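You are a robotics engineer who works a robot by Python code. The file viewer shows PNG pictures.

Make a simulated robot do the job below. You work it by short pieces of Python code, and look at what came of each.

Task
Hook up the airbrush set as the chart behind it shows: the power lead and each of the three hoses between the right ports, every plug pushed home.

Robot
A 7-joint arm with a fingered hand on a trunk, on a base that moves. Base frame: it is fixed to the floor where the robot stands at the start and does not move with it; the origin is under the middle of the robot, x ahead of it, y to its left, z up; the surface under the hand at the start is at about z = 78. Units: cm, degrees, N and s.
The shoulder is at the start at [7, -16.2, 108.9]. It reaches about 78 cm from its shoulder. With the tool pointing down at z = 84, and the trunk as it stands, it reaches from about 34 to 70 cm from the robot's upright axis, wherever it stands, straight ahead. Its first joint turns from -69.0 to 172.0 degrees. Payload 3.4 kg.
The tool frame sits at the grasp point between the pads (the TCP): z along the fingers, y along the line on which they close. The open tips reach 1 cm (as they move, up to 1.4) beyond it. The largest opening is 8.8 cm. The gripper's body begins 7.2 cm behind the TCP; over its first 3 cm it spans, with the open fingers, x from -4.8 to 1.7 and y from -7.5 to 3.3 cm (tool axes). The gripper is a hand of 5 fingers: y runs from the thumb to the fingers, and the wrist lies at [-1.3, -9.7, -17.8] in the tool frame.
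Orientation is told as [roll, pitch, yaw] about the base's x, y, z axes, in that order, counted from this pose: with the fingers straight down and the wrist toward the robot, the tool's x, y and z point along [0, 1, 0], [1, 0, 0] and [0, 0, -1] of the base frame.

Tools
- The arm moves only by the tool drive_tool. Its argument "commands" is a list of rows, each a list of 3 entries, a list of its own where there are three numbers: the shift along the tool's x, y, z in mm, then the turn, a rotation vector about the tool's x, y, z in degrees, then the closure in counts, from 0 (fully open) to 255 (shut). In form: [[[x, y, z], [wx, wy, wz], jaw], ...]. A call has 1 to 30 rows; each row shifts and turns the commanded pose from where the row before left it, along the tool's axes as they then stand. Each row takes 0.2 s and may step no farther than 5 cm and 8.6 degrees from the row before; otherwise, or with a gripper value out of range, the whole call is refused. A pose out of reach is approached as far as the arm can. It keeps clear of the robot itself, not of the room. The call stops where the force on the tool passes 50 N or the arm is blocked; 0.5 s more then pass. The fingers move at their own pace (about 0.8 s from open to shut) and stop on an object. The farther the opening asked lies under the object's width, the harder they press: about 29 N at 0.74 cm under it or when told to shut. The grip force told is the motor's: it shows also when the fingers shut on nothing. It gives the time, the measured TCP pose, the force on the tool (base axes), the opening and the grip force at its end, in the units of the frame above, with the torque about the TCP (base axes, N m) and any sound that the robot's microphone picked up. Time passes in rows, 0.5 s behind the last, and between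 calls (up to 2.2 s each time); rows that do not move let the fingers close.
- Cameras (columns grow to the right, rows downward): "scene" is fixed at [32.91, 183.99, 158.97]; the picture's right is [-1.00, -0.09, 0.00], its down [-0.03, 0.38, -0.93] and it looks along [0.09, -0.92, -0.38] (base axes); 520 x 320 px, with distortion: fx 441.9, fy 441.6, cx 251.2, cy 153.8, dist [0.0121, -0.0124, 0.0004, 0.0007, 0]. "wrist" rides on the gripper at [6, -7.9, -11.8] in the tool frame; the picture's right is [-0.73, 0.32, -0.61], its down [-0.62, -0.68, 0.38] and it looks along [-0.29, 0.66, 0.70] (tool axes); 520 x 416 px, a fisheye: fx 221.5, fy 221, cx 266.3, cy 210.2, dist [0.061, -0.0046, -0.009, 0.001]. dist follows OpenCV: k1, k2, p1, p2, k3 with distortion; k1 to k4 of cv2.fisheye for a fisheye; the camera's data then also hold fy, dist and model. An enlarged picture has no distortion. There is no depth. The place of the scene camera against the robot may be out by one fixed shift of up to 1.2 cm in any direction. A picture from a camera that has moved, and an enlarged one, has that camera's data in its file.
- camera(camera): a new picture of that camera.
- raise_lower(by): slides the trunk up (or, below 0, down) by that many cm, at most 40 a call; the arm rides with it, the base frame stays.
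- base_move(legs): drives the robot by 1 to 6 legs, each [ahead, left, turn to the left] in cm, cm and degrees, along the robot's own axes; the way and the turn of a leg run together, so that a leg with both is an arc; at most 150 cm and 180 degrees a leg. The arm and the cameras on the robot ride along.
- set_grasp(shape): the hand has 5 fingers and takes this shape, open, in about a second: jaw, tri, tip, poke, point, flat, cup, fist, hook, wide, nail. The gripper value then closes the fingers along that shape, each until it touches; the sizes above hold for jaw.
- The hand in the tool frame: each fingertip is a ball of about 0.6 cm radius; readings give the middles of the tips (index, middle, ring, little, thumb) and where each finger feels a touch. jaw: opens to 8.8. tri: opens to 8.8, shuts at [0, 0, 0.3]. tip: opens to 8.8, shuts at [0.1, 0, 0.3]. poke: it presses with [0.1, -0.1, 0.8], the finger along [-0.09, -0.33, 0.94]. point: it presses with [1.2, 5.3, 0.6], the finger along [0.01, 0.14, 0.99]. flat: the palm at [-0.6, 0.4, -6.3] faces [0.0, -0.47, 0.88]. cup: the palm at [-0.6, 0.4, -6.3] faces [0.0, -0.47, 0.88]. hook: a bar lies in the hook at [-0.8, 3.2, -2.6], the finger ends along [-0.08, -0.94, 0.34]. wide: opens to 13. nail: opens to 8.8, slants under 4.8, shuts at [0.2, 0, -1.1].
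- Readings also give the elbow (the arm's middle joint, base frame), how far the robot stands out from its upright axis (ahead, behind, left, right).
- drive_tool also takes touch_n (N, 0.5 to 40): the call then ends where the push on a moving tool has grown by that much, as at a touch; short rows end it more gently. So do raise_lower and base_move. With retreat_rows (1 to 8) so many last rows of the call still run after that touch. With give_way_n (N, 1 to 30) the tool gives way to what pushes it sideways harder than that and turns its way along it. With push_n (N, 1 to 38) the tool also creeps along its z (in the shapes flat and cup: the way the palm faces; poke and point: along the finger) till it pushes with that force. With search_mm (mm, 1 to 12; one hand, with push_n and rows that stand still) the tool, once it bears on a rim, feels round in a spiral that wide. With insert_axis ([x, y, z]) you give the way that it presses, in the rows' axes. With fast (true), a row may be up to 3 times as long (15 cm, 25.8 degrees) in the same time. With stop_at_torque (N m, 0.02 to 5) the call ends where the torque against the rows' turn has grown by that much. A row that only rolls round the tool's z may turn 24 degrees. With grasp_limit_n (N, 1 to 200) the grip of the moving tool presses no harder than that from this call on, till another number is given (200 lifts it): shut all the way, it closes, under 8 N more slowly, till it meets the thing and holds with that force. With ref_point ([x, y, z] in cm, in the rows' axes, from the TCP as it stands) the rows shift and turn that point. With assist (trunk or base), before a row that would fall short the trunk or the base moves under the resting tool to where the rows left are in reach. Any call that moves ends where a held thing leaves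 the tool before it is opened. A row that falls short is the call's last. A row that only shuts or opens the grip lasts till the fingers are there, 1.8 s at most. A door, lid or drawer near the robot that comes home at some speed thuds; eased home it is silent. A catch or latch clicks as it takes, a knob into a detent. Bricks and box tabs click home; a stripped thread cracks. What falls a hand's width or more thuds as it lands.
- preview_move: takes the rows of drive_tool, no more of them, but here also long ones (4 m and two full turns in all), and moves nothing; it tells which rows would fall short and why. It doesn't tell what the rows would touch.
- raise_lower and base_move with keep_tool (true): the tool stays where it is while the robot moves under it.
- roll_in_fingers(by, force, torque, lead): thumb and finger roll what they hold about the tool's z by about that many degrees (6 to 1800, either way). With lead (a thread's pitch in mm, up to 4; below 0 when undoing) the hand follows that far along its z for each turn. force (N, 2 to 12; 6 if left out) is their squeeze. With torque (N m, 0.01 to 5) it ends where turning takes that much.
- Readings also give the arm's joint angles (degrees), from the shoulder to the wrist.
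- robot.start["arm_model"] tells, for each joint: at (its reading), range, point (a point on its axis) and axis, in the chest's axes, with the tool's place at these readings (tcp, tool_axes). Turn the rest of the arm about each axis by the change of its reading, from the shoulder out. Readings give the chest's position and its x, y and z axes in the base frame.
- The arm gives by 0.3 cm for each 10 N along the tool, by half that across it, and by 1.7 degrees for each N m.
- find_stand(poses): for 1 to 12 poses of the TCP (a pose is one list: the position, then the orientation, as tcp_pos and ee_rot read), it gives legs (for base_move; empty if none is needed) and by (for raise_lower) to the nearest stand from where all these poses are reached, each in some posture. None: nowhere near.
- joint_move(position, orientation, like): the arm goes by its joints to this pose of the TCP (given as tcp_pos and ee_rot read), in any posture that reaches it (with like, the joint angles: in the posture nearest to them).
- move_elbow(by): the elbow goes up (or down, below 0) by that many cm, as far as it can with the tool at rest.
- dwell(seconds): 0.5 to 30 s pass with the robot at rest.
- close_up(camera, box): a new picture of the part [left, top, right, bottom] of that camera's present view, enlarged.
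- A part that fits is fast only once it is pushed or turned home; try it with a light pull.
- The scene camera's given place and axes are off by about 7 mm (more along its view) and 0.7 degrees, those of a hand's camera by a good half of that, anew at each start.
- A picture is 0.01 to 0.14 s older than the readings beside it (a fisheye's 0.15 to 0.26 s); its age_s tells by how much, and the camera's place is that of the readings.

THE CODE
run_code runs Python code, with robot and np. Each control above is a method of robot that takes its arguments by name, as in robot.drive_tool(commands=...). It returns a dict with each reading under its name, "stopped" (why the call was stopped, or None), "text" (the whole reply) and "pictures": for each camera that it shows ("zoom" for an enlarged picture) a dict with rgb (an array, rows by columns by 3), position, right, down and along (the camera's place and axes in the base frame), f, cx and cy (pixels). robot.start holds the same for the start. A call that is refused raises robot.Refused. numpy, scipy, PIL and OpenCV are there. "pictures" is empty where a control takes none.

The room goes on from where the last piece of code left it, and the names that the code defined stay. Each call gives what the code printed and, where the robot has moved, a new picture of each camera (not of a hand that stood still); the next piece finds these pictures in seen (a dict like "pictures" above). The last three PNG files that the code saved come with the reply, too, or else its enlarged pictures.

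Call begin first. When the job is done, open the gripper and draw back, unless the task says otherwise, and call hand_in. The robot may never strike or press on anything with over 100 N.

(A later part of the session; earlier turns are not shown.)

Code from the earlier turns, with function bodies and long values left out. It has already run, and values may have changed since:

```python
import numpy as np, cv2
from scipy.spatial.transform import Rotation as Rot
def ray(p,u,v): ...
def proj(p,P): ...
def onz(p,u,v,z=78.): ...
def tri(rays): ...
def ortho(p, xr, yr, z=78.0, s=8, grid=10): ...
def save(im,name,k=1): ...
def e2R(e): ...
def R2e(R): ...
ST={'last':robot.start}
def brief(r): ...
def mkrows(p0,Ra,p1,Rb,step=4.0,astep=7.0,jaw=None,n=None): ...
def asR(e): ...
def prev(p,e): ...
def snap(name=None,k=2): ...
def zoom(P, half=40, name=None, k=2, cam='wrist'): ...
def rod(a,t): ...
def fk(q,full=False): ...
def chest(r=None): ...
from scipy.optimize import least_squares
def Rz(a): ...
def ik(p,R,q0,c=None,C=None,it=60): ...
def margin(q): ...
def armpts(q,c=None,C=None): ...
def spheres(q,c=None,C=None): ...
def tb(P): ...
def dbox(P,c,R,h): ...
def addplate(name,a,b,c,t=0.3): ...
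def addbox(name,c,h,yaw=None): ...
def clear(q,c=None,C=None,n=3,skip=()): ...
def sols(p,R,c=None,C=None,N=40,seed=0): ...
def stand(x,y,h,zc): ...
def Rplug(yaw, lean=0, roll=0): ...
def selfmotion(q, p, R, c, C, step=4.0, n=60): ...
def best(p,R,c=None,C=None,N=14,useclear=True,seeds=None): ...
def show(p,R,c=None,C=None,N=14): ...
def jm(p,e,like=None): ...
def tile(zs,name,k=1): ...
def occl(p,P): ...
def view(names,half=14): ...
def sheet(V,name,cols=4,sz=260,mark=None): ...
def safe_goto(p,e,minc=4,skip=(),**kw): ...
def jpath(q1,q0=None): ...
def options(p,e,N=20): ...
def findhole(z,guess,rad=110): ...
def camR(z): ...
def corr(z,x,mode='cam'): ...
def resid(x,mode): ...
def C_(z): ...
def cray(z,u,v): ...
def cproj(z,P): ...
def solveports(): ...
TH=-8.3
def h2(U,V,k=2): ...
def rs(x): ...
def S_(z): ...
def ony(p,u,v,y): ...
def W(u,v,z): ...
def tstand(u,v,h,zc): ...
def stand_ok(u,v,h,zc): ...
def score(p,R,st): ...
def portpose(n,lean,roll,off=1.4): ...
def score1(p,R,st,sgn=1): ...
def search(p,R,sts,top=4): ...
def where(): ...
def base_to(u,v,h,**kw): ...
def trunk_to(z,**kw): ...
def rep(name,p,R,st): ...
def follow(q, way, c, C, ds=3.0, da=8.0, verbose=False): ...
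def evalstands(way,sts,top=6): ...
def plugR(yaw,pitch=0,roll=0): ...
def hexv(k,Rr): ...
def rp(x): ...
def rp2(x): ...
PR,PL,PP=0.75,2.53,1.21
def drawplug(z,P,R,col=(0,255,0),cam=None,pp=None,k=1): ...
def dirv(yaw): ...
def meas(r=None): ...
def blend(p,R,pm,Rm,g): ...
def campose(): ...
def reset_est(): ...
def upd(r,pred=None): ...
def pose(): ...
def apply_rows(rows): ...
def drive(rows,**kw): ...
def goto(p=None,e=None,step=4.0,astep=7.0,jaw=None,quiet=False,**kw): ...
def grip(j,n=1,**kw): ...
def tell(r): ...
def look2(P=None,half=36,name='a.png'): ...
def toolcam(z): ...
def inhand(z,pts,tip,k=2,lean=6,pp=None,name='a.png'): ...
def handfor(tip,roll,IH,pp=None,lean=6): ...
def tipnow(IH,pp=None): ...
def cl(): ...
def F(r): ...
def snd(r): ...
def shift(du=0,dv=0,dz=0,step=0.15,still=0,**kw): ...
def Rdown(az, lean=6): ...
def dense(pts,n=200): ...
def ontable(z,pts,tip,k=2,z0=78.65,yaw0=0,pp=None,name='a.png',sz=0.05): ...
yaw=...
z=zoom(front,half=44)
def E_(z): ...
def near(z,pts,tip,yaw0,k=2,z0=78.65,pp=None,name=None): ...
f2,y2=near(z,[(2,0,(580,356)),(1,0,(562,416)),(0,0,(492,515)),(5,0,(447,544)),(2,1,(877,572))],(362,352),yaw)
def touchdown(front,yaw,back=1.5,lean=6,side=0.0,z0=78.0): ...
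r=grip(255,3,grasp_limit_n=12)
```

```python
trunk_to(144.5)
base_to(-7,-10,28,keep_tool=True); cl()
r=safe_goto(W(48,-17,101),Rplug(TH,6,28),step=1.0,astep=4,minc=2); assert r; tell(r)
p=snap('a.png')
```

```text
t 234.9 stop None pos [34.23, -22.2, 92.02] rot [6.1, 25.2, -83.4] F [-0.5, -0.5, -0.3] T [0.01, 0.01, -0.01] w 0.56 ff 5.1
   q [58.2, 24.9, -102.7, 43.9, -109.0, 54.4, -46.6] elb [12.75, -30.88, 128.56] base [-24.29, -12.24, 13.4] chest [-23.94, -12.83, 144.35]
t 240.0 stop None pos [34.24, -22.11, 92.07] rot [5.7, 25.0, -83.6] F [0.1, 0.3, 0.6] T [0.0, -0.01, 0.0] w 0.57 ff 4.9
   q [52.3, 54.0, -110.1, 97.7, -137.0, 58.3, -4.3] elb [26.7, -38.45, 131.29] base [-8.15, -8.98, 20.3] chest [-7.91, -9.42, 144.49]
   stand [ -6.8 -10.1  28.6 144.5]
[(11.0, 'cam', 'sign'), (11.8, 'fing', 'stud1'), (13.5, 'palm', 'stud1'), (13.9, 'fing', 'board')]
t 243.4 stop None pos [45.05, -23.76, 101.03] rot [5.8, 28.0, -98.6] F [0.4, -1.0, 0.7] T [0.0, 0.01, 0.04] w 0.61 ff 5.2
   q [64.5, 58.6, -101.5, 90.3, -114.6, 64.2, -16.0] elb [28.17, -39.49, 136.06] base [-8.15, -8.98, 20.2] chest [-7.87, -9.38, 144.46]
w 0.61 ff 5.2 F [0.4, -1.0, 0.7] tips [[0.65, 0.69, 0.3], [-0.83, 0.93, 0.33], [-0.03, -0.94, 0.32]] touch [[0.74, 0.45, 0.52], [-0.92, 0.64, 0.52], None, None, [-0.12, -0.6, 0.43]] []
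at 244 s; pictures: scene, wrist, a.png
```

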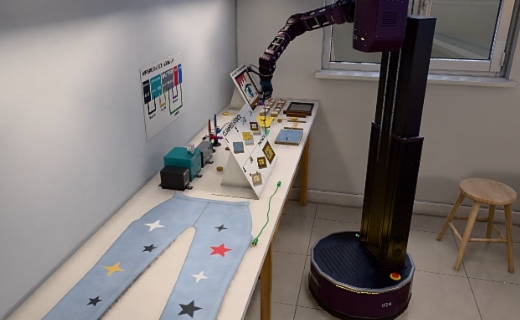

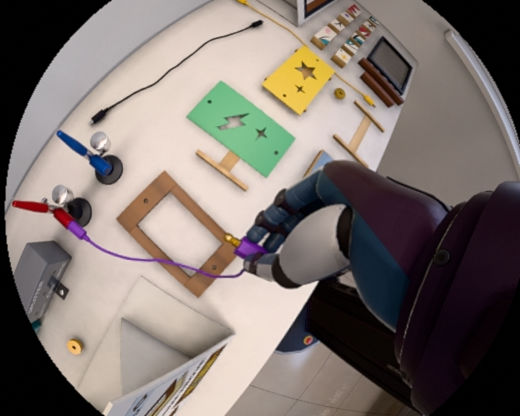

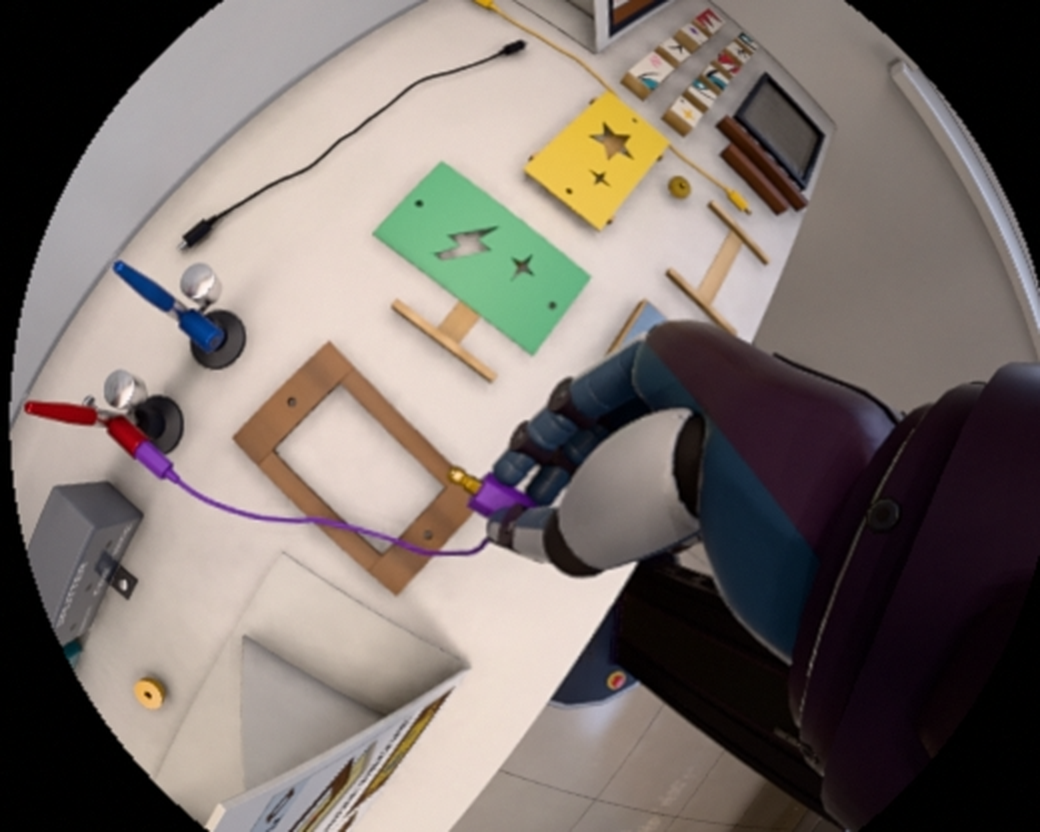

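```python
a=zoom(pose()[0]+pose()[1]@[1,0,0.4],half=36,name='a.png')
base_to(8,-4,35,keep_tool=True); cl()
way=[pose(),(W(62,-13,101),Rplug(TH,6,28)),(W(62.5,3,101),Rplug(TH,6,28))]
print(follow(np.array(ST['last']['joint angles']),way,*chest(),verbose=True))
r=safe_goto(*way[1],step=2,minc=2); assert r; tell(r)
r=safe_goto(*way[2],step=2,minc=2); assert r; tell(r); cl()
a=zoom(pose()[0]+pose()[1]@[1,0,0.4],half=36,name='b.png')
```

```text
t 248.3 stop None pos [44.9, -23.7, 101.1] rot [5.9, 28.1, -98.1] F [1.0, 0.6, -0.9] T [-0.01, 0.02, -0.03] w 0.58 ff 4.8
   q [51.9, 82.0, -108.8, 124.1, -139.1, 59.6, 10.9] elb [38.91, -41.16, 139.57] base [7.38, -5.04, 26.9] chest [7.37, -5.48, 144.51]
   stand [  8.   -3.9  35.2 144.5]
[(12.1, 'thumb', 'sign'), (13.3, 'flange', 'sign'), (13.9, 'fing', 'sign'), (14.0, 'cam', 'sign')]
     0 [  67   70 -110   95 -114   57  -14] 24 (11.0, 'fing', 'blue')
     1 [  78   43 -121   84 -104   59   -2] 22 (5.8, 'palm', 'sign')
((19.900000000000006, 0), (5.8, 'palm', 'sign'), array([  77.77717967,   43.31020545, -120.81986244,   83.64741531,
       -103.60004401,   58.72289125,   -2.22069691]))
t 249.3 stop stopped in row 3: the held thing left the tool; the commanded pose is now the measured one pos [47.59, -23.28, 101.15] rot [6.0, 28.3, -98.3] F [0.0, -0.5, -0.4] T [-0.02, -0.03, 0.01] w 0.0 ff 6.7
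   q [53.1, 80.8, -106.2, 120.1, -134.2, 59.5, 6.0] elb [39.56, -41.2, 139.24] base [7.39, -5.04, 26.9] chest [7.27, -5.58, 144.53]
w 0.0 ff 6.7 F [0.0, -0.5, -0.4] tips [[0.79, 0.4, 0.4], [-0.71, 0.42, 0.32], [0.01, -0.43, 0.21]] touch None []
t 252.5 stop None pos [62.52, -5.78, 100.79] rot [5.8, 28.2, -98.2] F [0.2, 0.3, -0.1] T [0.02, 0.01, 0.0] w 0.0 ff 11.8
   q [63.6, 46.1, -97.1, 82.7, -113.6, 70.2, -7.0] elb [48.93, -25.16, 133.86] base [7.38, -5.04, 26.9] chest [7.46, -5.34, 144.62]
w 0.0 ff 11.8 F [0.2, 0.3, -0.1] tips [[0.65, 0.14, 0.3], [-0.69, 0.17, 0.19], [0.07, -0.17, 0.22]] touch None []
[(5.9, 'palm', 'sign'), (6.4, 'fing', 'sign'), (8.0, 'flange', 'sign'), (9.0, 'thumb', 'sign')]
at 253 s; pictures: scene, wrist, a.png, b.png
```

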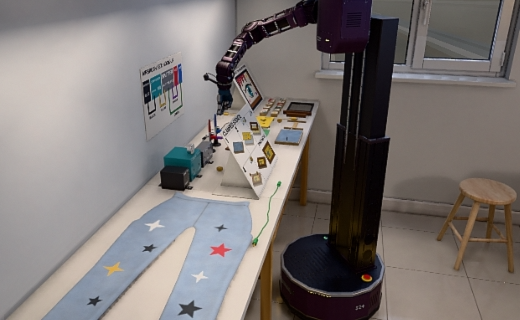

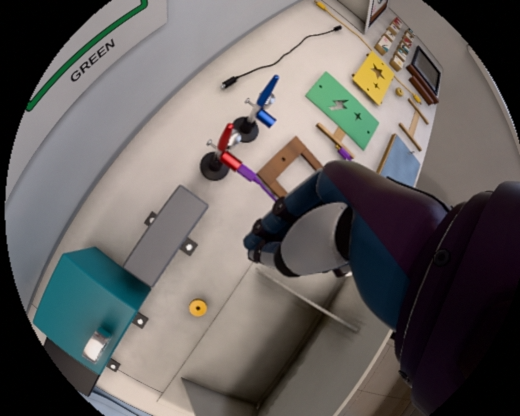

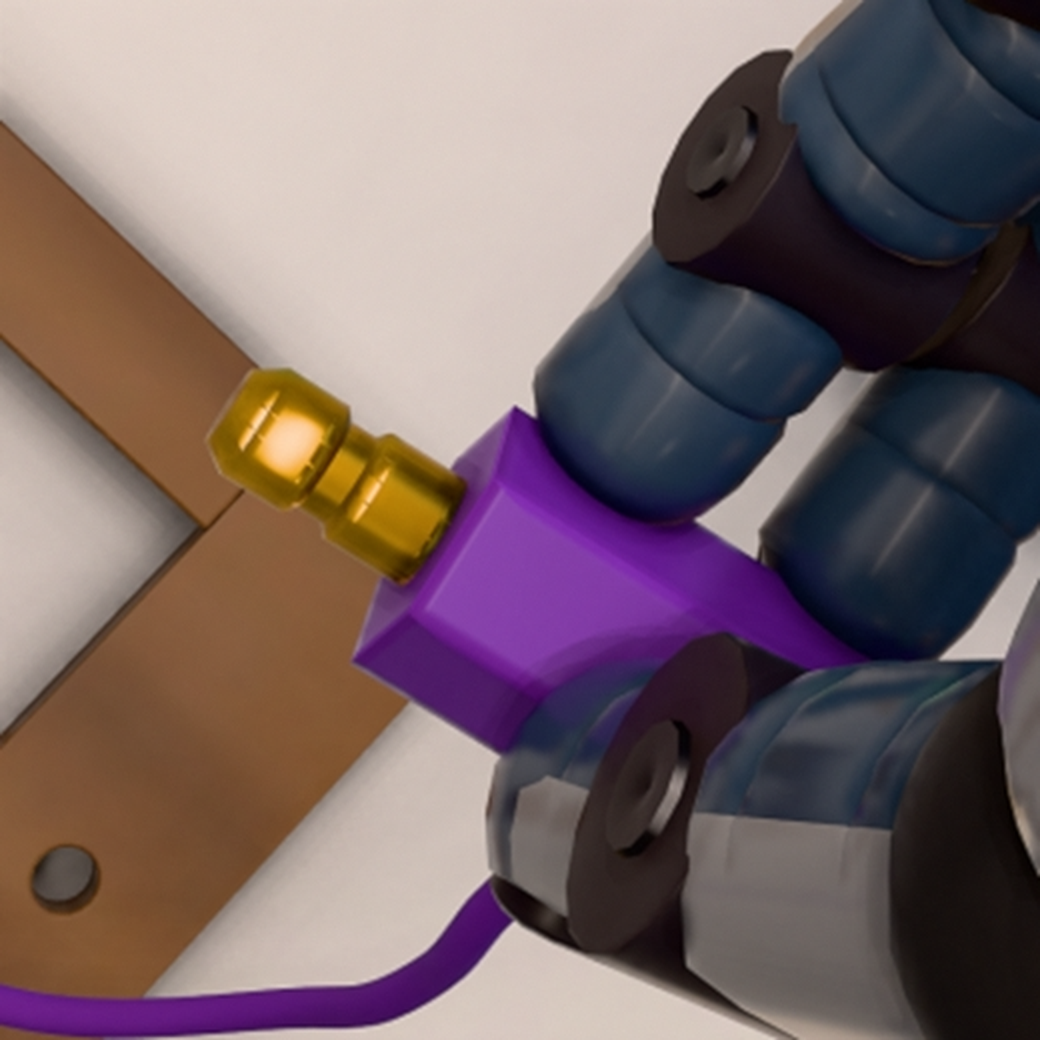

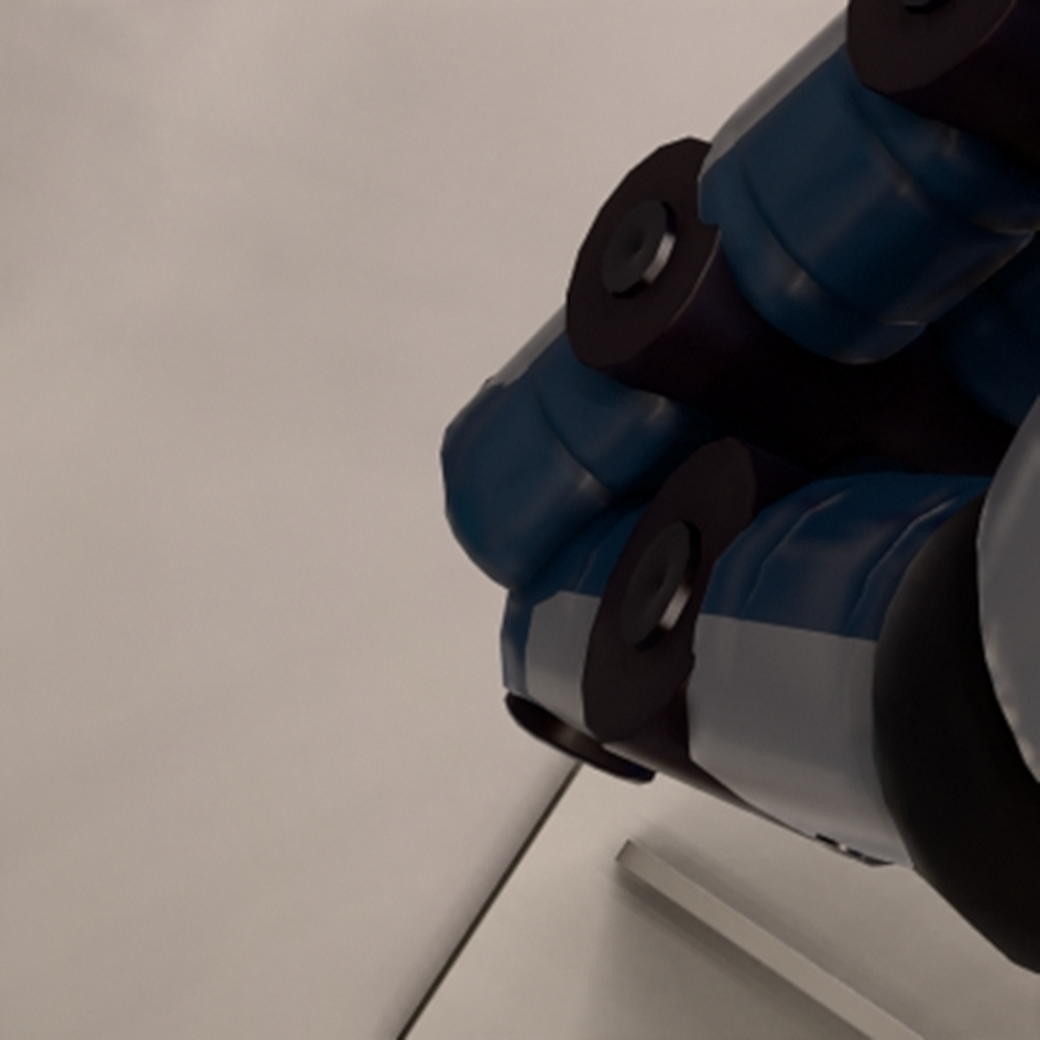

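```python
def safe_goto(p,e,minc=2,skip=(),**kw):
    p0,Ra=pose(); Rb=asR(e); q=np.array(ST['last']['joint angles'],float)
    rv=Rot.from_matrix(Ra.T@Rb).as_rotvec(); worst=(99,)
    for s in np.linspace(0,1,13)[1:]:
        q,ok=ik(p0+(np.array(p)-p0)*s,Ra@Rot.from_rotvec(rv*s).as_matrix(),q)
        worst=min(worst,clear(q,skip=skip)[0])
    rows=mkrows(p0,Ra,np.array(p,float),Rb)
    if len(rows)>30: rows=mkrows(p0,Ra,np.array(p,float),Rb,n=30)
    t=robot.preview_move(commands=rows)['text'].split('\n')[0]
    if worst[0]<minc or not t.startswith('every row'):
        raise RuntimeError('NOT MOVED %s %s %s'%(np.round(tb(p),1),worst,t))
    r=goto(p,e,**kw)
    if r['stopped']: raise RuntimeError(r['stopped'])
    return r
r=grip(190)
r=safe_goto(W(60,-14,102),Rplug(TH,6,28),step=3)
r=safe_goto(W(46,-28,97),Rplug(TH,0,28),step=3)
p=snap(); save(ortho(C_(p),(25,75),(-55,-5),z=78.65,s=20,grid=5),'b.png')
```

```text
t 255.5 stop None pos [57.23, -22.59, 102.39] rot [6.1, 28.0, -98.1] F [0.4, 0.6, -0.2] T [-0.01, -0.01, 0.0] w 2.27 ff 0.0
   q [58.6, 74.9, -98.8, 103.0, -118.5, 61.9, -12.0] elb [42.16, -38.21, 138.68] base [7.38, -5.04, 26.9] chest [7.48, -5.55, 144.5]
t 258.2 stop None pos [41.75, -34.18, 97.02] rot [0.1, 27.9, -98.5] F [-0.5, 0.6, 0.1] T [-0.01, 0.02, 0.01] w 2.27 ff 0.0
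   q [38.5, 88.7, -108.9, 110.3, -137.3, 37.8, -3.5] elb [36.05, -43.41, 141.37] base [7.38, -5.04, 26.9] chest [7.47, -5.56, 144.5]
at 258 s; pictures: scene, wrist, b.png
```

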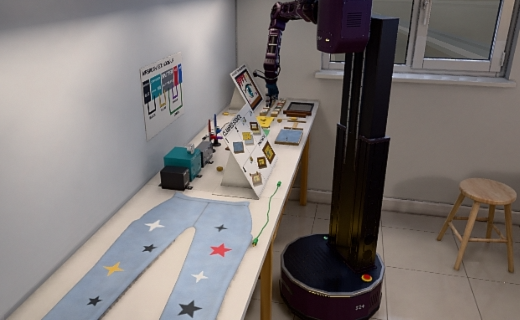

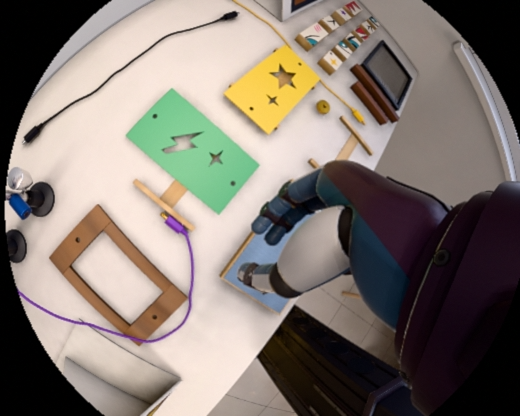

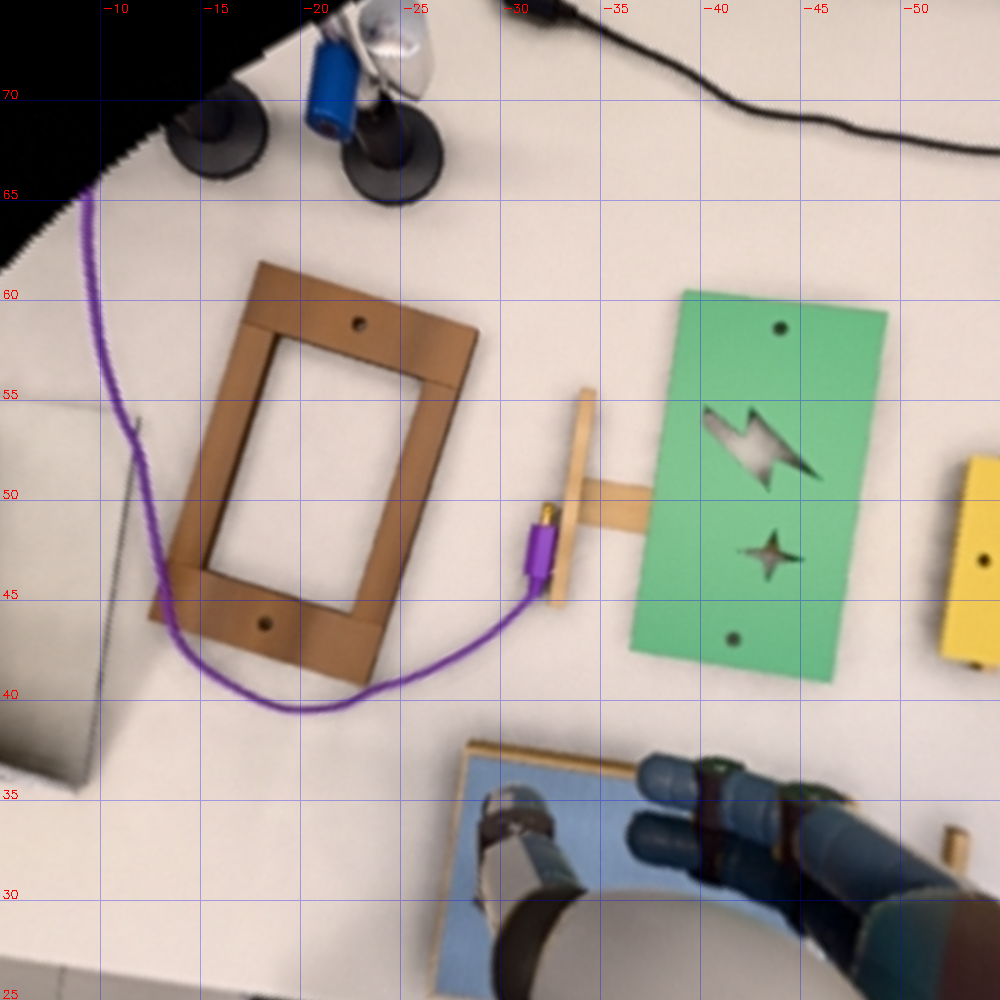

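```python
way=[(W(52,-25,83),Rplug(TH,0,0)),(W(52,-23,79),Rplug(TH,0,0)),(W(52,-22,83),Rplug(TH,0,15)),(W(55,-18,84),Rplug(TH,0,28))]
o=evalstands(way,[(8,-4,35,z) for z in (120,126,132,138)]+[(u,v,h,z) for u in (2,10,16) for v in (-12,-4) for h in (35,60) for z in (126,134)],top=8)
print([x[:2] for x in o if x[1][:3]==(8,-4,35)])
trunk_to(137)
za=zoom(W(52,-25,78.7),half=50,name='a.png')
```

```text
(2, -4, 60, 134) [  29   80 -110   83 -113   46   -4] worst 34 seg 0 (5.4, 'fore', 'sign')
   (2, -4, 60, 126) [  24   95  -96   99 -116   54   -6] worst 26 seg 0 (5.4, 'fore', 'sign')
   (10, -4, 60, 134) [  24   80 -111   98 -129   49   18] worst 25 seg 1 (5.4, 'fore', 'sign')
   (2, -12, 60, 134) [  48   74 -122   86 -110   55    0] worst 25 seg 0 (5.4, 'fore', 'sign')
   (10, -4, 60, 126) [  26   95 -106  115 -130   56   14] worst 24 seg 0 (5.4, 'fore', 'sign')
   (10, -12, 60, 134) [  44   74 -123  101 -123   58   20] worst 22 seg 0 (5.4, 'fore', 'sign')
   (8, -4, 35, 138) [  53   56 -127   83 -122   61    1] worst 18 seg 0 (5.4, 'fore', 'sign')
   (16, -12, 60, 134) [  40   71 -123  110 -130   62   34] worst 18 seg 2 (5.4, 'fore', 'sign')
[((18.466937712590926, 0), (8, -4, 35, 138)), ((12.622227955495504, 0), (8, -4, 35, 132)), ((5.902254732774949, 0), (8, -4, 35, 126))]
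t 259.9 stop None pos [41.82, -34.25, 89.59] rot [0.2, 27.9, -98.5] F [-1.0, -0.4, 0.5] T [0.02, 0.04, 0.02] w 2.27 ff 0.0
   q [42.5, 88.6, -112.9, 110.1, -137.2, 37.7, -3.5] elb [35.69, -43.53, 133.94] base [7.38, -5.04, 26.9] chest [7.36, -5.6, 137.11]
at 260 s; pictures: scene, wrist, a.png
```

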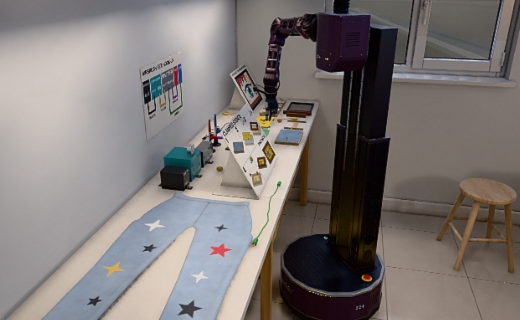

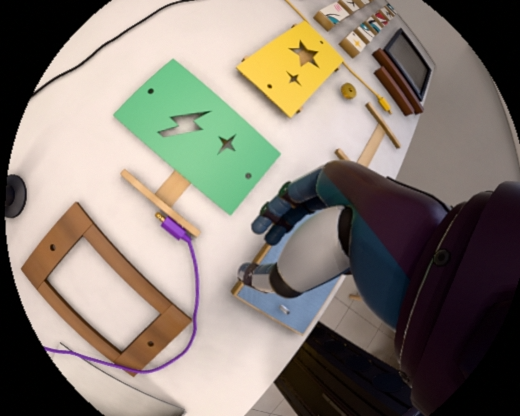

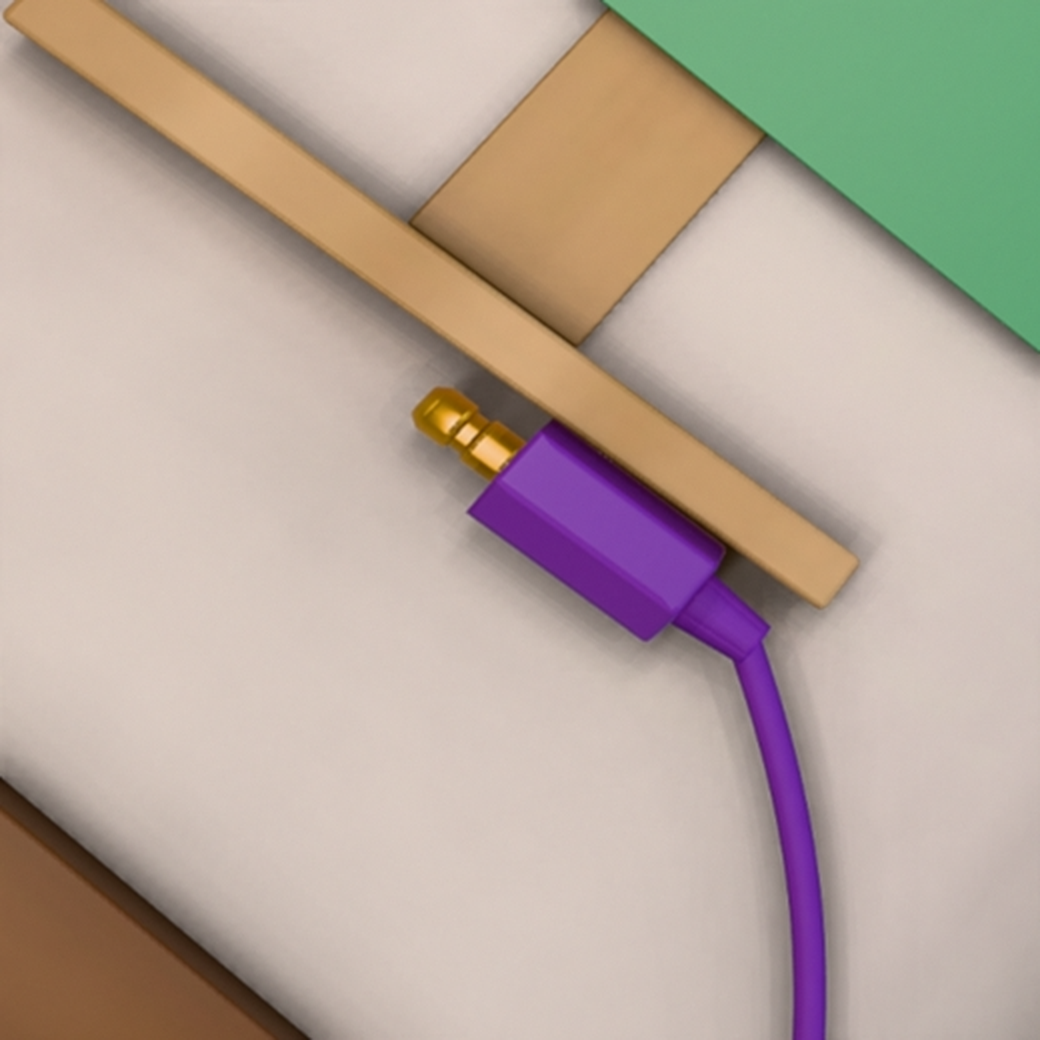

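```python
base_to(7,-3,58,keep_tool=True); cl()
r=safe_goto(W(50,-25,86),Rplug(TH,0,0),step=2); cl()
zb=zoom(W(52,-25,78.7),half=50,name='a.png')
```

```text
t 263.2 stop None pos [41.82, -33.93, 89.53] rot [0.1, 28.0, -98.2] F [0.5, 0.2, 0.4] T [0.0, 0.01, 0.01] w 2.27 ff 0.0
   q [35.4, 94.0, -127.7, 104.9, -165.3, 18.3, 35.0] elb [43.01, -34.37, 135.9] base [6.28, -4.4, 43.2] chest [6.63, -4.37, 137.03]
   stand [  6.8  -3.4  51.5 137. ]
[(11.5, 'fing', 'board'), (13.2, 'fing', 'stud1'), (13.4, 'palm', 'board'), (14.9, 'thumb', 'board')]
t 264.7 stop None pos [45.93, -31.89, 85.98] rot [0.0, -0.1, -98.3] F [0.7, -0.5, -0.4] T [-0.02, 0.02, 0.0] w 2.27 ff 0.1
   q [38.8, 77.4, -117.2, 97.6, -127.7, 57.2, 10.0] elb [46.36, -29.15, 129.24] base [6.28, -4.4, 43.1] chest [6.67, -4.32, 137.04]
[(6.9, 'fore', 'sign'), (6.9, 'wrist', 'sign'), (10.7, 'fing', 'board'), (10.7, 'flange', 'sign')]
at 265 s; pictures: scene, wrist, a.png
```

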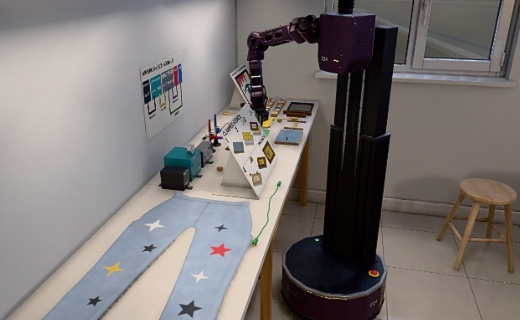

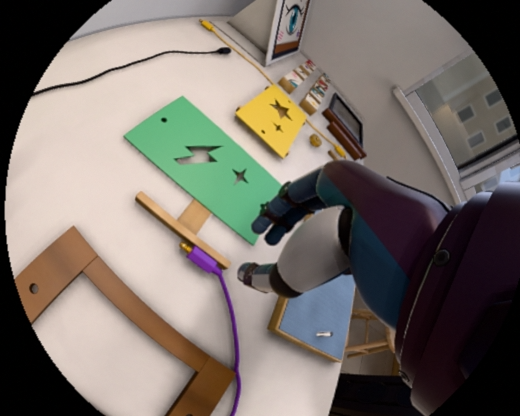

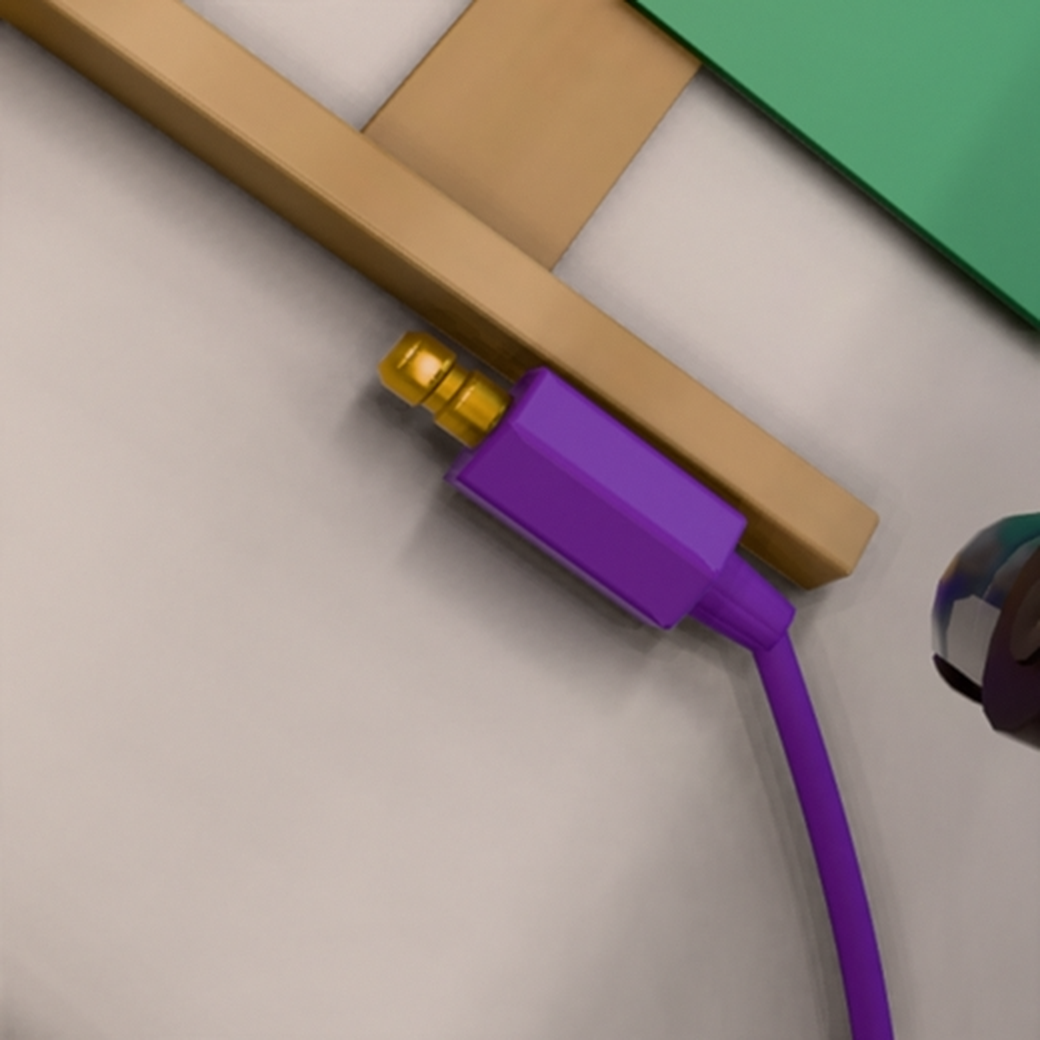

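```python
front,yaw=near(zb,[(2,0,(543,366)),(1,0,(520,425)),(0,0,(455,480)),(5,0,(445,477)),(2,1,(747,521)),(1,1,(719,574)),(0,1,(668,626))],(390,350),TH,name='a.png')
B0=onz(E_(zb),*h2(808,591),78.0); print('bar bottom corner',tb(B0))
o,d=ray(E_(zb),*h2(849,576)); t=(tb(B0)[1]-tb(o)[1])/tb(d)[1]; print('bar top corner',tb(o+t*d))
print('bar far',tb(onz(E_(zb),*h2(5,24),78.0)))
```

```text
front [ 48.66 -32.13  78.69] table [ 52.79 -24.77  78.69] in tool [ 2.78 -0.26  7.31] yaw,pitch,roll [-9.1  1.7 15. ] res [ 1.   1.1 -2.5 -0.6  1.7 -0.1 -0.2  0.6 -0.8 -1.3 -0.3 -0.2 -0.1  0.6
  1.  -0.1  0.6  0.6  0.4]
bar bottom corner [ 48.89579667 -25.49741418  78.        ]
bar top corner [ 48.8800078  -25.49741418  78.89253643]
bar far [ 58.59658801 -25.54475898  78.        ]
at 265 s; pictures: a.png
```

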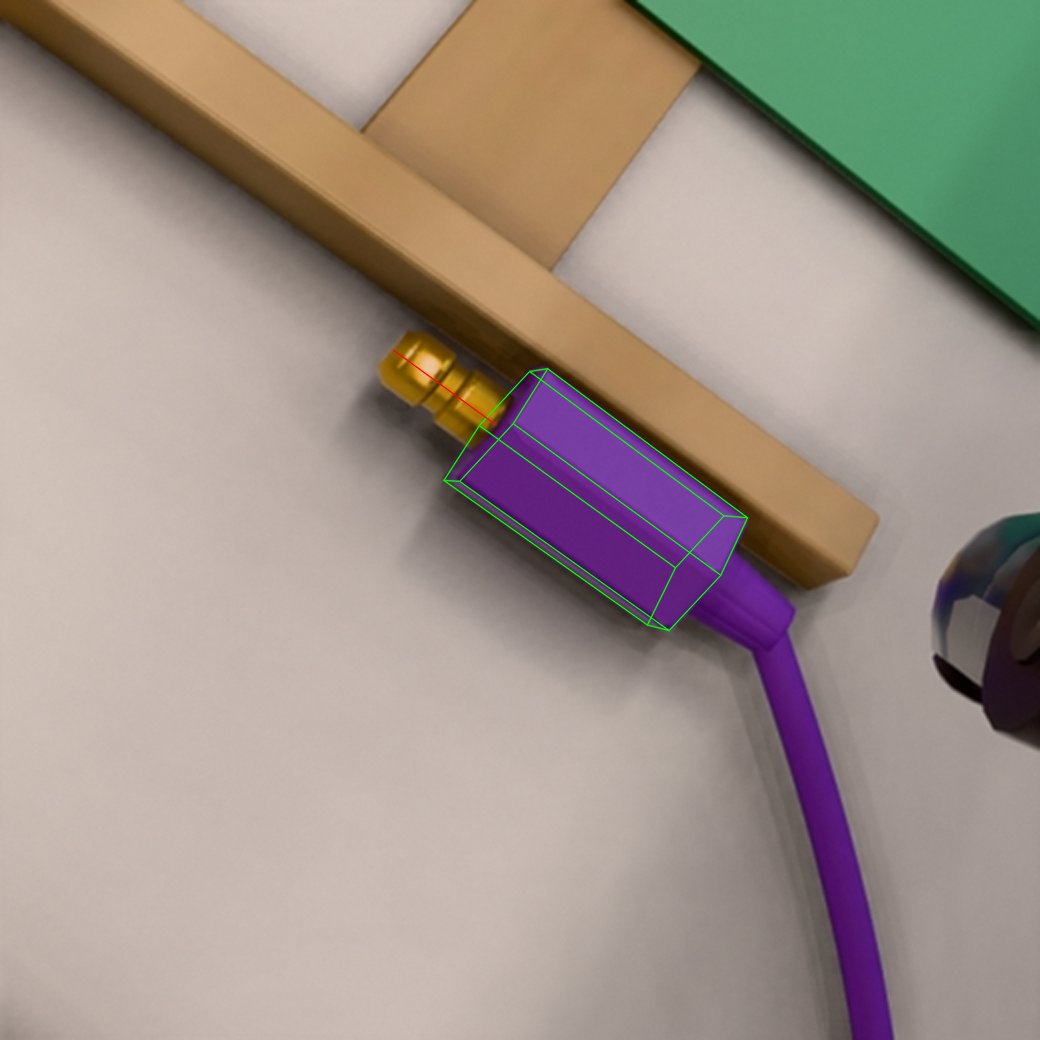

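```python
r=grip(170); Rg=Rplug(TH,0,0)
r=safe_goto(W(51.3,-24.05,81.5),Rg,step=1.5); 
r=goto(W(51.3,-24.05,79.6),Rg,step=0.15,touch_n=2.5); tell(r); print(tb(pose()[0]))
r=shift(0,0,0.1,step=0.1)
a=zoom(pose()[0]+pose()[1]@[1,1,1],half=50)
r=shift(0,1.3,0,step=0.15,touch_n=4); tell(r)
b=zoom(pose()[0]+pose()[1]@[1,1,1],half=50); tile([a,b],'a.png',1.2)
```

```text
t 266.5 stop None pos [47.39, -31.12, 81.48] rot [0.0, 0.0, -98.3] F [-0.1, 0.7, 0.1] T [-0.01, 0.01, 0.04] w 2.85 ff 0.0
   q [35.3, 68.2, -116.5, 84.3, -123.0, 52.2, 7.4] elb [46.65, -26.67, 125.18] base [6.28, -4.4, 43.1] chest [6.52, -4.36, 137.09]
t 269.5 stop stopped in row 12: the force on the tool changed by as much as was asked; the commanded pose now lies on the row's line, as far along as the tool got pos [47.36, -31.17, 80.02] rot [0.0, 0.0, -98.2] F [0.3, -0.8, -0.2] T [-0.01, 0.0, -0.03] w 2.88 ff 0.0
   q [33.6, 65.4, -116.3, 79.9, -121.7, 50.3, 6.6] elb [46.33, -25.8, 123.76] base [6.28, -4.4, 43.1] chest [6.49, -4.37, 137.08]
w 2.88 ff 0.0 F [0.3, -0.8, -0.2] tips [[0.74, 2.12, 0.25], [-0.75, 2.1, 0.3], [0.07, -2.1, 0.3]] touch None []
[ 51.29297744 -24.10211133  80.05684276]
stop: None | tcp [ 51.25 -24.1   80.13] F [-0.4  0.2 -0.1] w 2.88 ff 0.0 []
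stop: None | tcp [ 51.28 -22.83  80.17] F [ 1.5 -1.2  2. ] w 2.98 ff 0.0 []
w 2.98 ff 0.0 F [1.3, -1.4, 2.0] tips [[0.74, 2.12, 0.25], [-0.72, 2.12, 0.33], [0.07, -2.1, 0.3]] touch [None, [-0.87, 1.87, 1.05], None, None, None] []
at 272 s; pictures: scene, wrist, a.png
```

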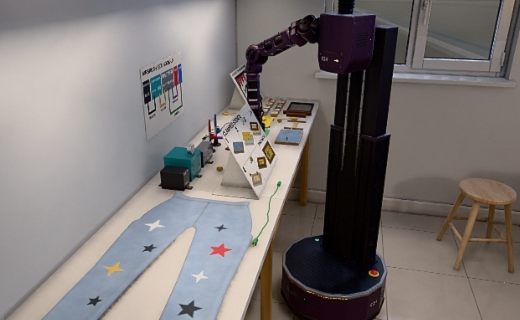

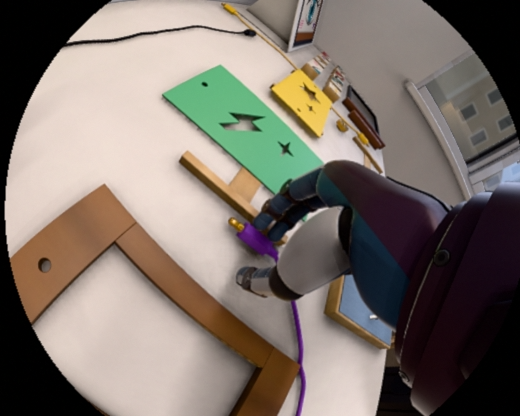

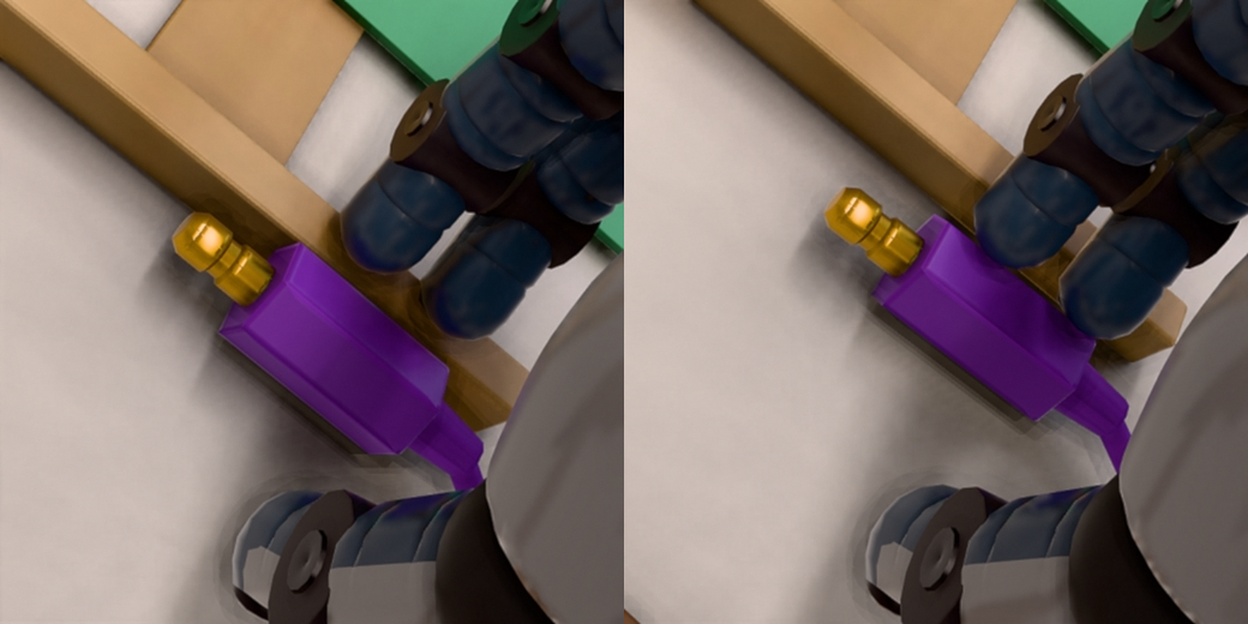

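```python
r=shift(0,1.5,0,step=0.15); tell(r)
a=zoom(pose()[0]+pose()[1]@[1,1,1],half=50)
r=shift(0,0,0.8,step=0.2); tell(r)
b=zoom(pose()[0]+pose()[1]@[1,1,1],half=50); tile([a,b],'a.png',1.2)
```

```text
stop: None | tcp [ 51.25 -21.4   80.2 ] F [ 0.1 -3.3  6.1] w 2.94 ff 0.0 []
w 2.94 ff 0.0 F [-0.4, -3.3, 6.1] tips [[0.79, 2.32, 0.41], [-0.69, 2.05, 0.34], [0.07, -2.1, 0.3]] touch [[1.17, 2.46, 1.01], [-1.0, 1.92, 0.96], None, None, None] []
stop: None | tcp [ 51.26 -21.37  80.97] F [-0.3 -0.3 -1. ] w 2.93 ff 0.1 []
w 2.93 ff 0.1 F [-0.3, -0.3, -1.0] tips [[0.68, 1.99, 0.36], [-0.63, 2.04, 0.36], [0.07, -2.1, 0.3]] touch None []
at 276 s; pictures: scene, wrist, a.png
```

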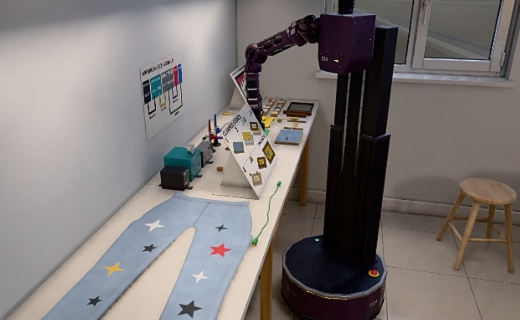

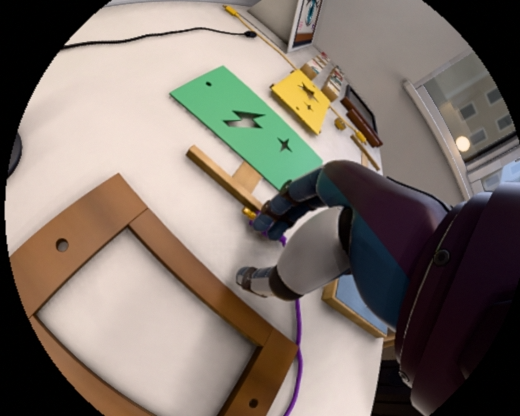

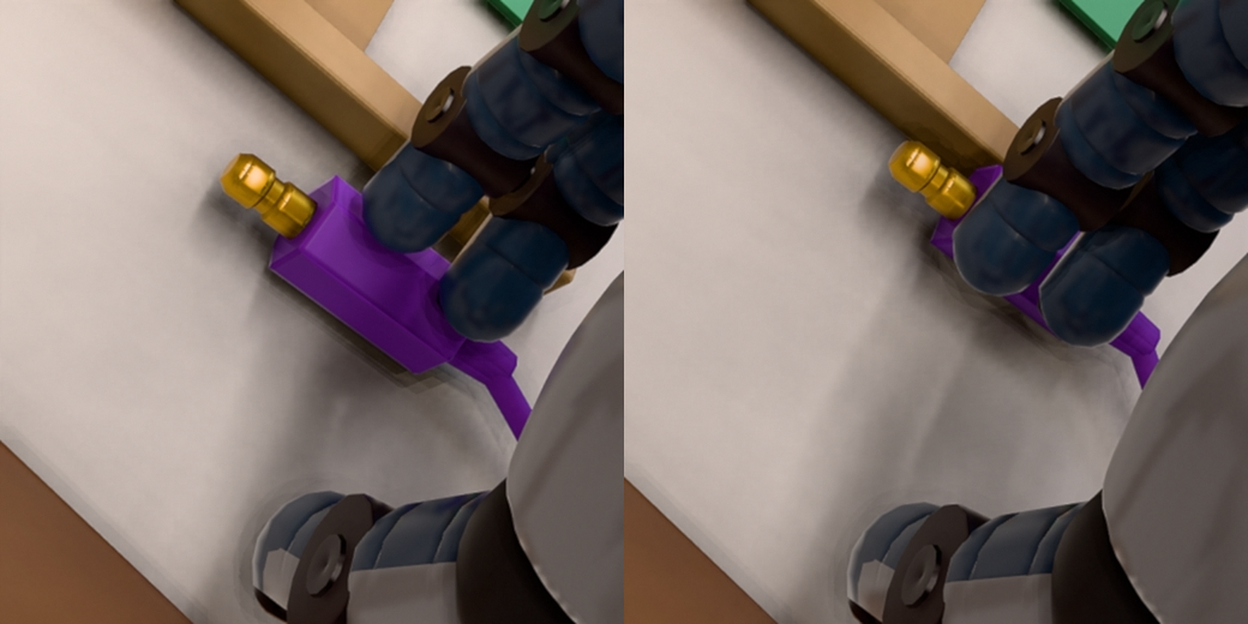

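```python
r=shift(0,0,2.0,step=0.7)
r=safe_goto(W(46.5,-25.5,85),Rplug(TH-35,0,0),step=1.5,jaw=212); cl()
zb=zoom(W(49.5,-24,78.7),half=56,name='a.png')
```

```text
stop: None | tcp [ 51.24 -21.38  82.95] F [-0.6  0.2 -0.4] w 2.94 ff 0.1 []
t 278.9 stop None pos [42.48, -31.78, 84.82] rot [0.2, 0.3, -133.5] F [1.1, 0.3, 0.1] T [-0.02, 0.0, -0.01] w 1.33 ff 0.0
   q [32.4, 76.6, -110.2, 90.0, -99.1, 50.2, 15.9] elb [46.11, -29.68, 128.11] base [6.28, -4.4, 43.1] chest [6.58, -4.4, 137.11]
[(8.0, 'fing', 'board'), (8.2, 'wrist', 'sign'), (8.3, 'fore', 'sign'), (9.8, 'fing', 'stud1')]
at 279 s; pictures: scene, wrist, a.png
```

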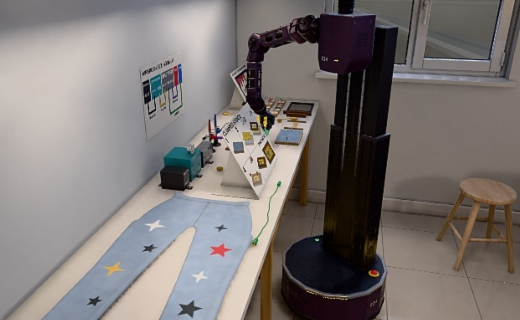

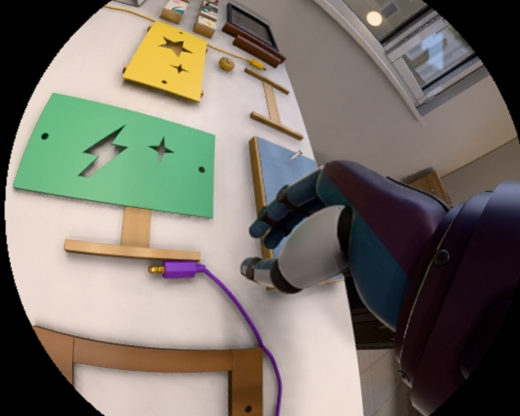

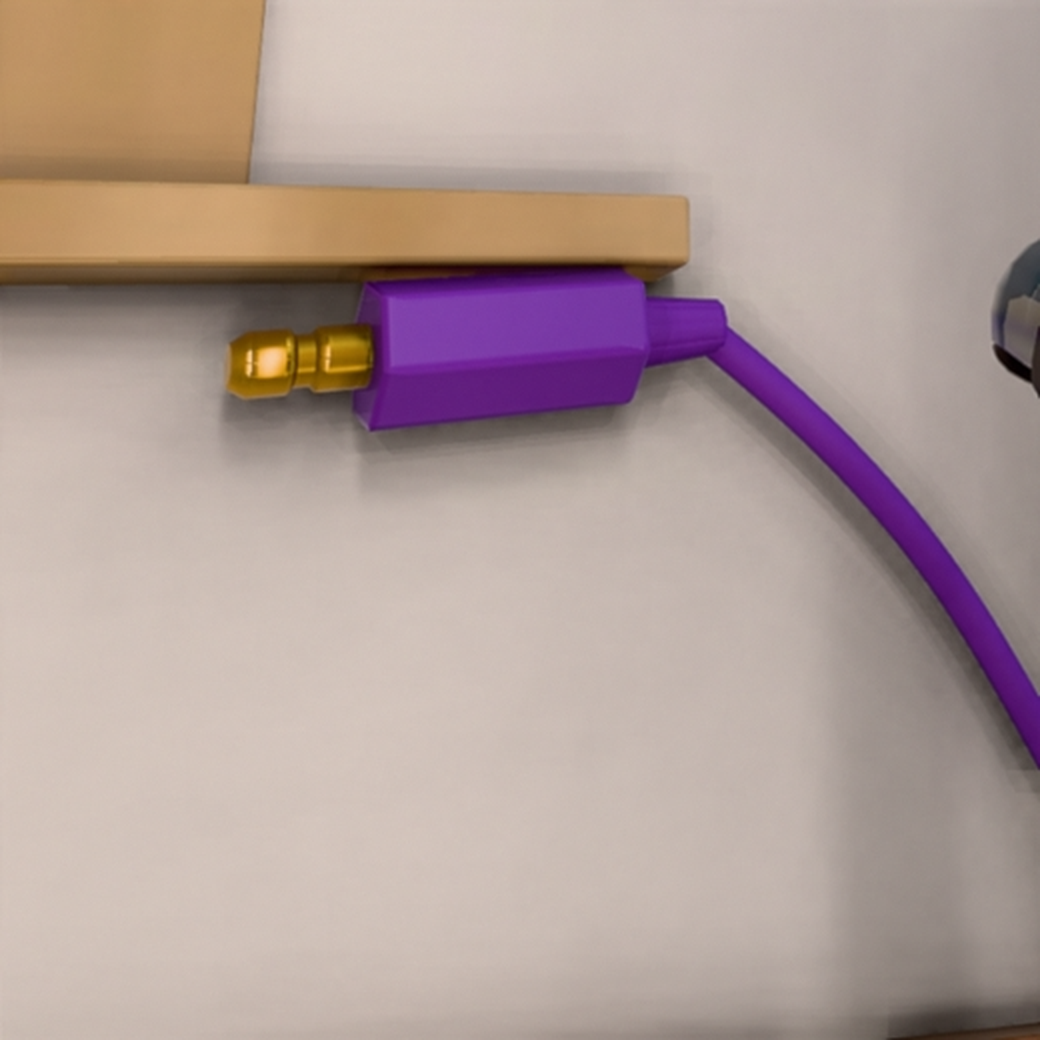

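```python
front,yaw=near(zb,[(2,0,(377,283)),(1,0,(388,368)),(0,0,(371,431)),(5,0,(353,414)),(2,1,(643,281)),(1,1,(647,347)),(0,1,(631,403))],(228,368),TH)
B0=onz(E_(zb),*h2(689,264),78.9); print('bar corner',tb(B0)); print('joint',tb(onz(E_(zb),*h2(726,325),78.68)))
for uv in [(800,398),(900,512),(980,650)]: print(tb(onz(E_(zb),*h2(*uv),78.55)))
```

```text
front [ 47.6  -32.17  78.73] table [ 51.74 -24.96  78.73] in tool [ 4.01 -3.38  6.25] yaw,pitch,roll [-7.5 -1.5 12.8] res [ 1.7  3.4 -1.1 -0.8 -0.  -1.1  0.9  0.4 -1.6 -0.3 -0.3 -0.3 -0.2  0.
  0.2 -1.1  1.1 -0.5  0.3]
bar corner [ 48.5129304  -25.73812873  78.9       ]
joint [ 48.01557771 -25.0830254   78.68      ]
[ 47.10481041 -24.23555104  78.55      ]
[ 45.93532493 -22.86344069  78.55      ]
[ 45.03899286 -21.24770472  78.55      ]
at 279 s; pictures: none, as the robot has not moved
```

```python
r=grip(185); Rg=Rplug(TH,0,0)
r=safe_goto(W(46.95,-24.35,82),Rg,step=1.5)
r=goto(W(46.95,-24.35,80.3),Rg,step=0.5,quiet=True)
a=zoom(pose()[0]+pose()[1]@[1.5,0.8,1.5],half=50)
r=goto(W(46.95,-24.35,78.7),Rg,step=0.15,touch_n=2.5); tell(r); print(tb(pose()[0]))
b=zoom(pose()[0]+pose()[1]@[1.5,0.8,0.5],half=50); tile([a,b],'a.png',1.2)
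```

```text
t 281.6 stop None pos [43.01, -30.75, 82.17] rot [-0.3, 0.2, -98.2] F [0.0, -0.3, -0.9] T [0.04, -0.01, 0.0] w 2.21 ff 0.0
   q [33.4, 69.4, -117.6, 93.2, -130.1, 54.5, 17.5] elb [46.3, -27.35, 125.09] base [6.28, -4.4, 43.1] chest [6.49, -4.48, 137.08]
t 285.5 stop stopped in row 12: the force on the tool changed by as much as was asked; the commanded pose now lies on the row's line, as far along as the tool got pos [43.0, -30.77, 78.96] rot [-0.1, -0.1, -98.2] F [0.4, 0.4, 1.5] T [0.03, -0.02, 0.0] w 2.3 ff 0.0
   q [30.3, 63.6, -117.1, 84.5, -127.8, 51.3, 16.5] elb [45.71, -25.62, 122.4] base [6.28, -4.4, 43.1] chest [6.47, -4.45, 137.08]
w 2.3 ff 0.0 F [0.4, 0.4, 1.5] tips [[0.73, 1.77, 0.44], [-0.63, 1.77, 0.44], [-0.01, -1.9, 0.31]] touch [None, None, None, None, [0.32, -2.11, 0.95]] []
[ 47.02109949 -24.32085494  79.00711614]
at 286 s; pictures: scene, wrist, a.png
```

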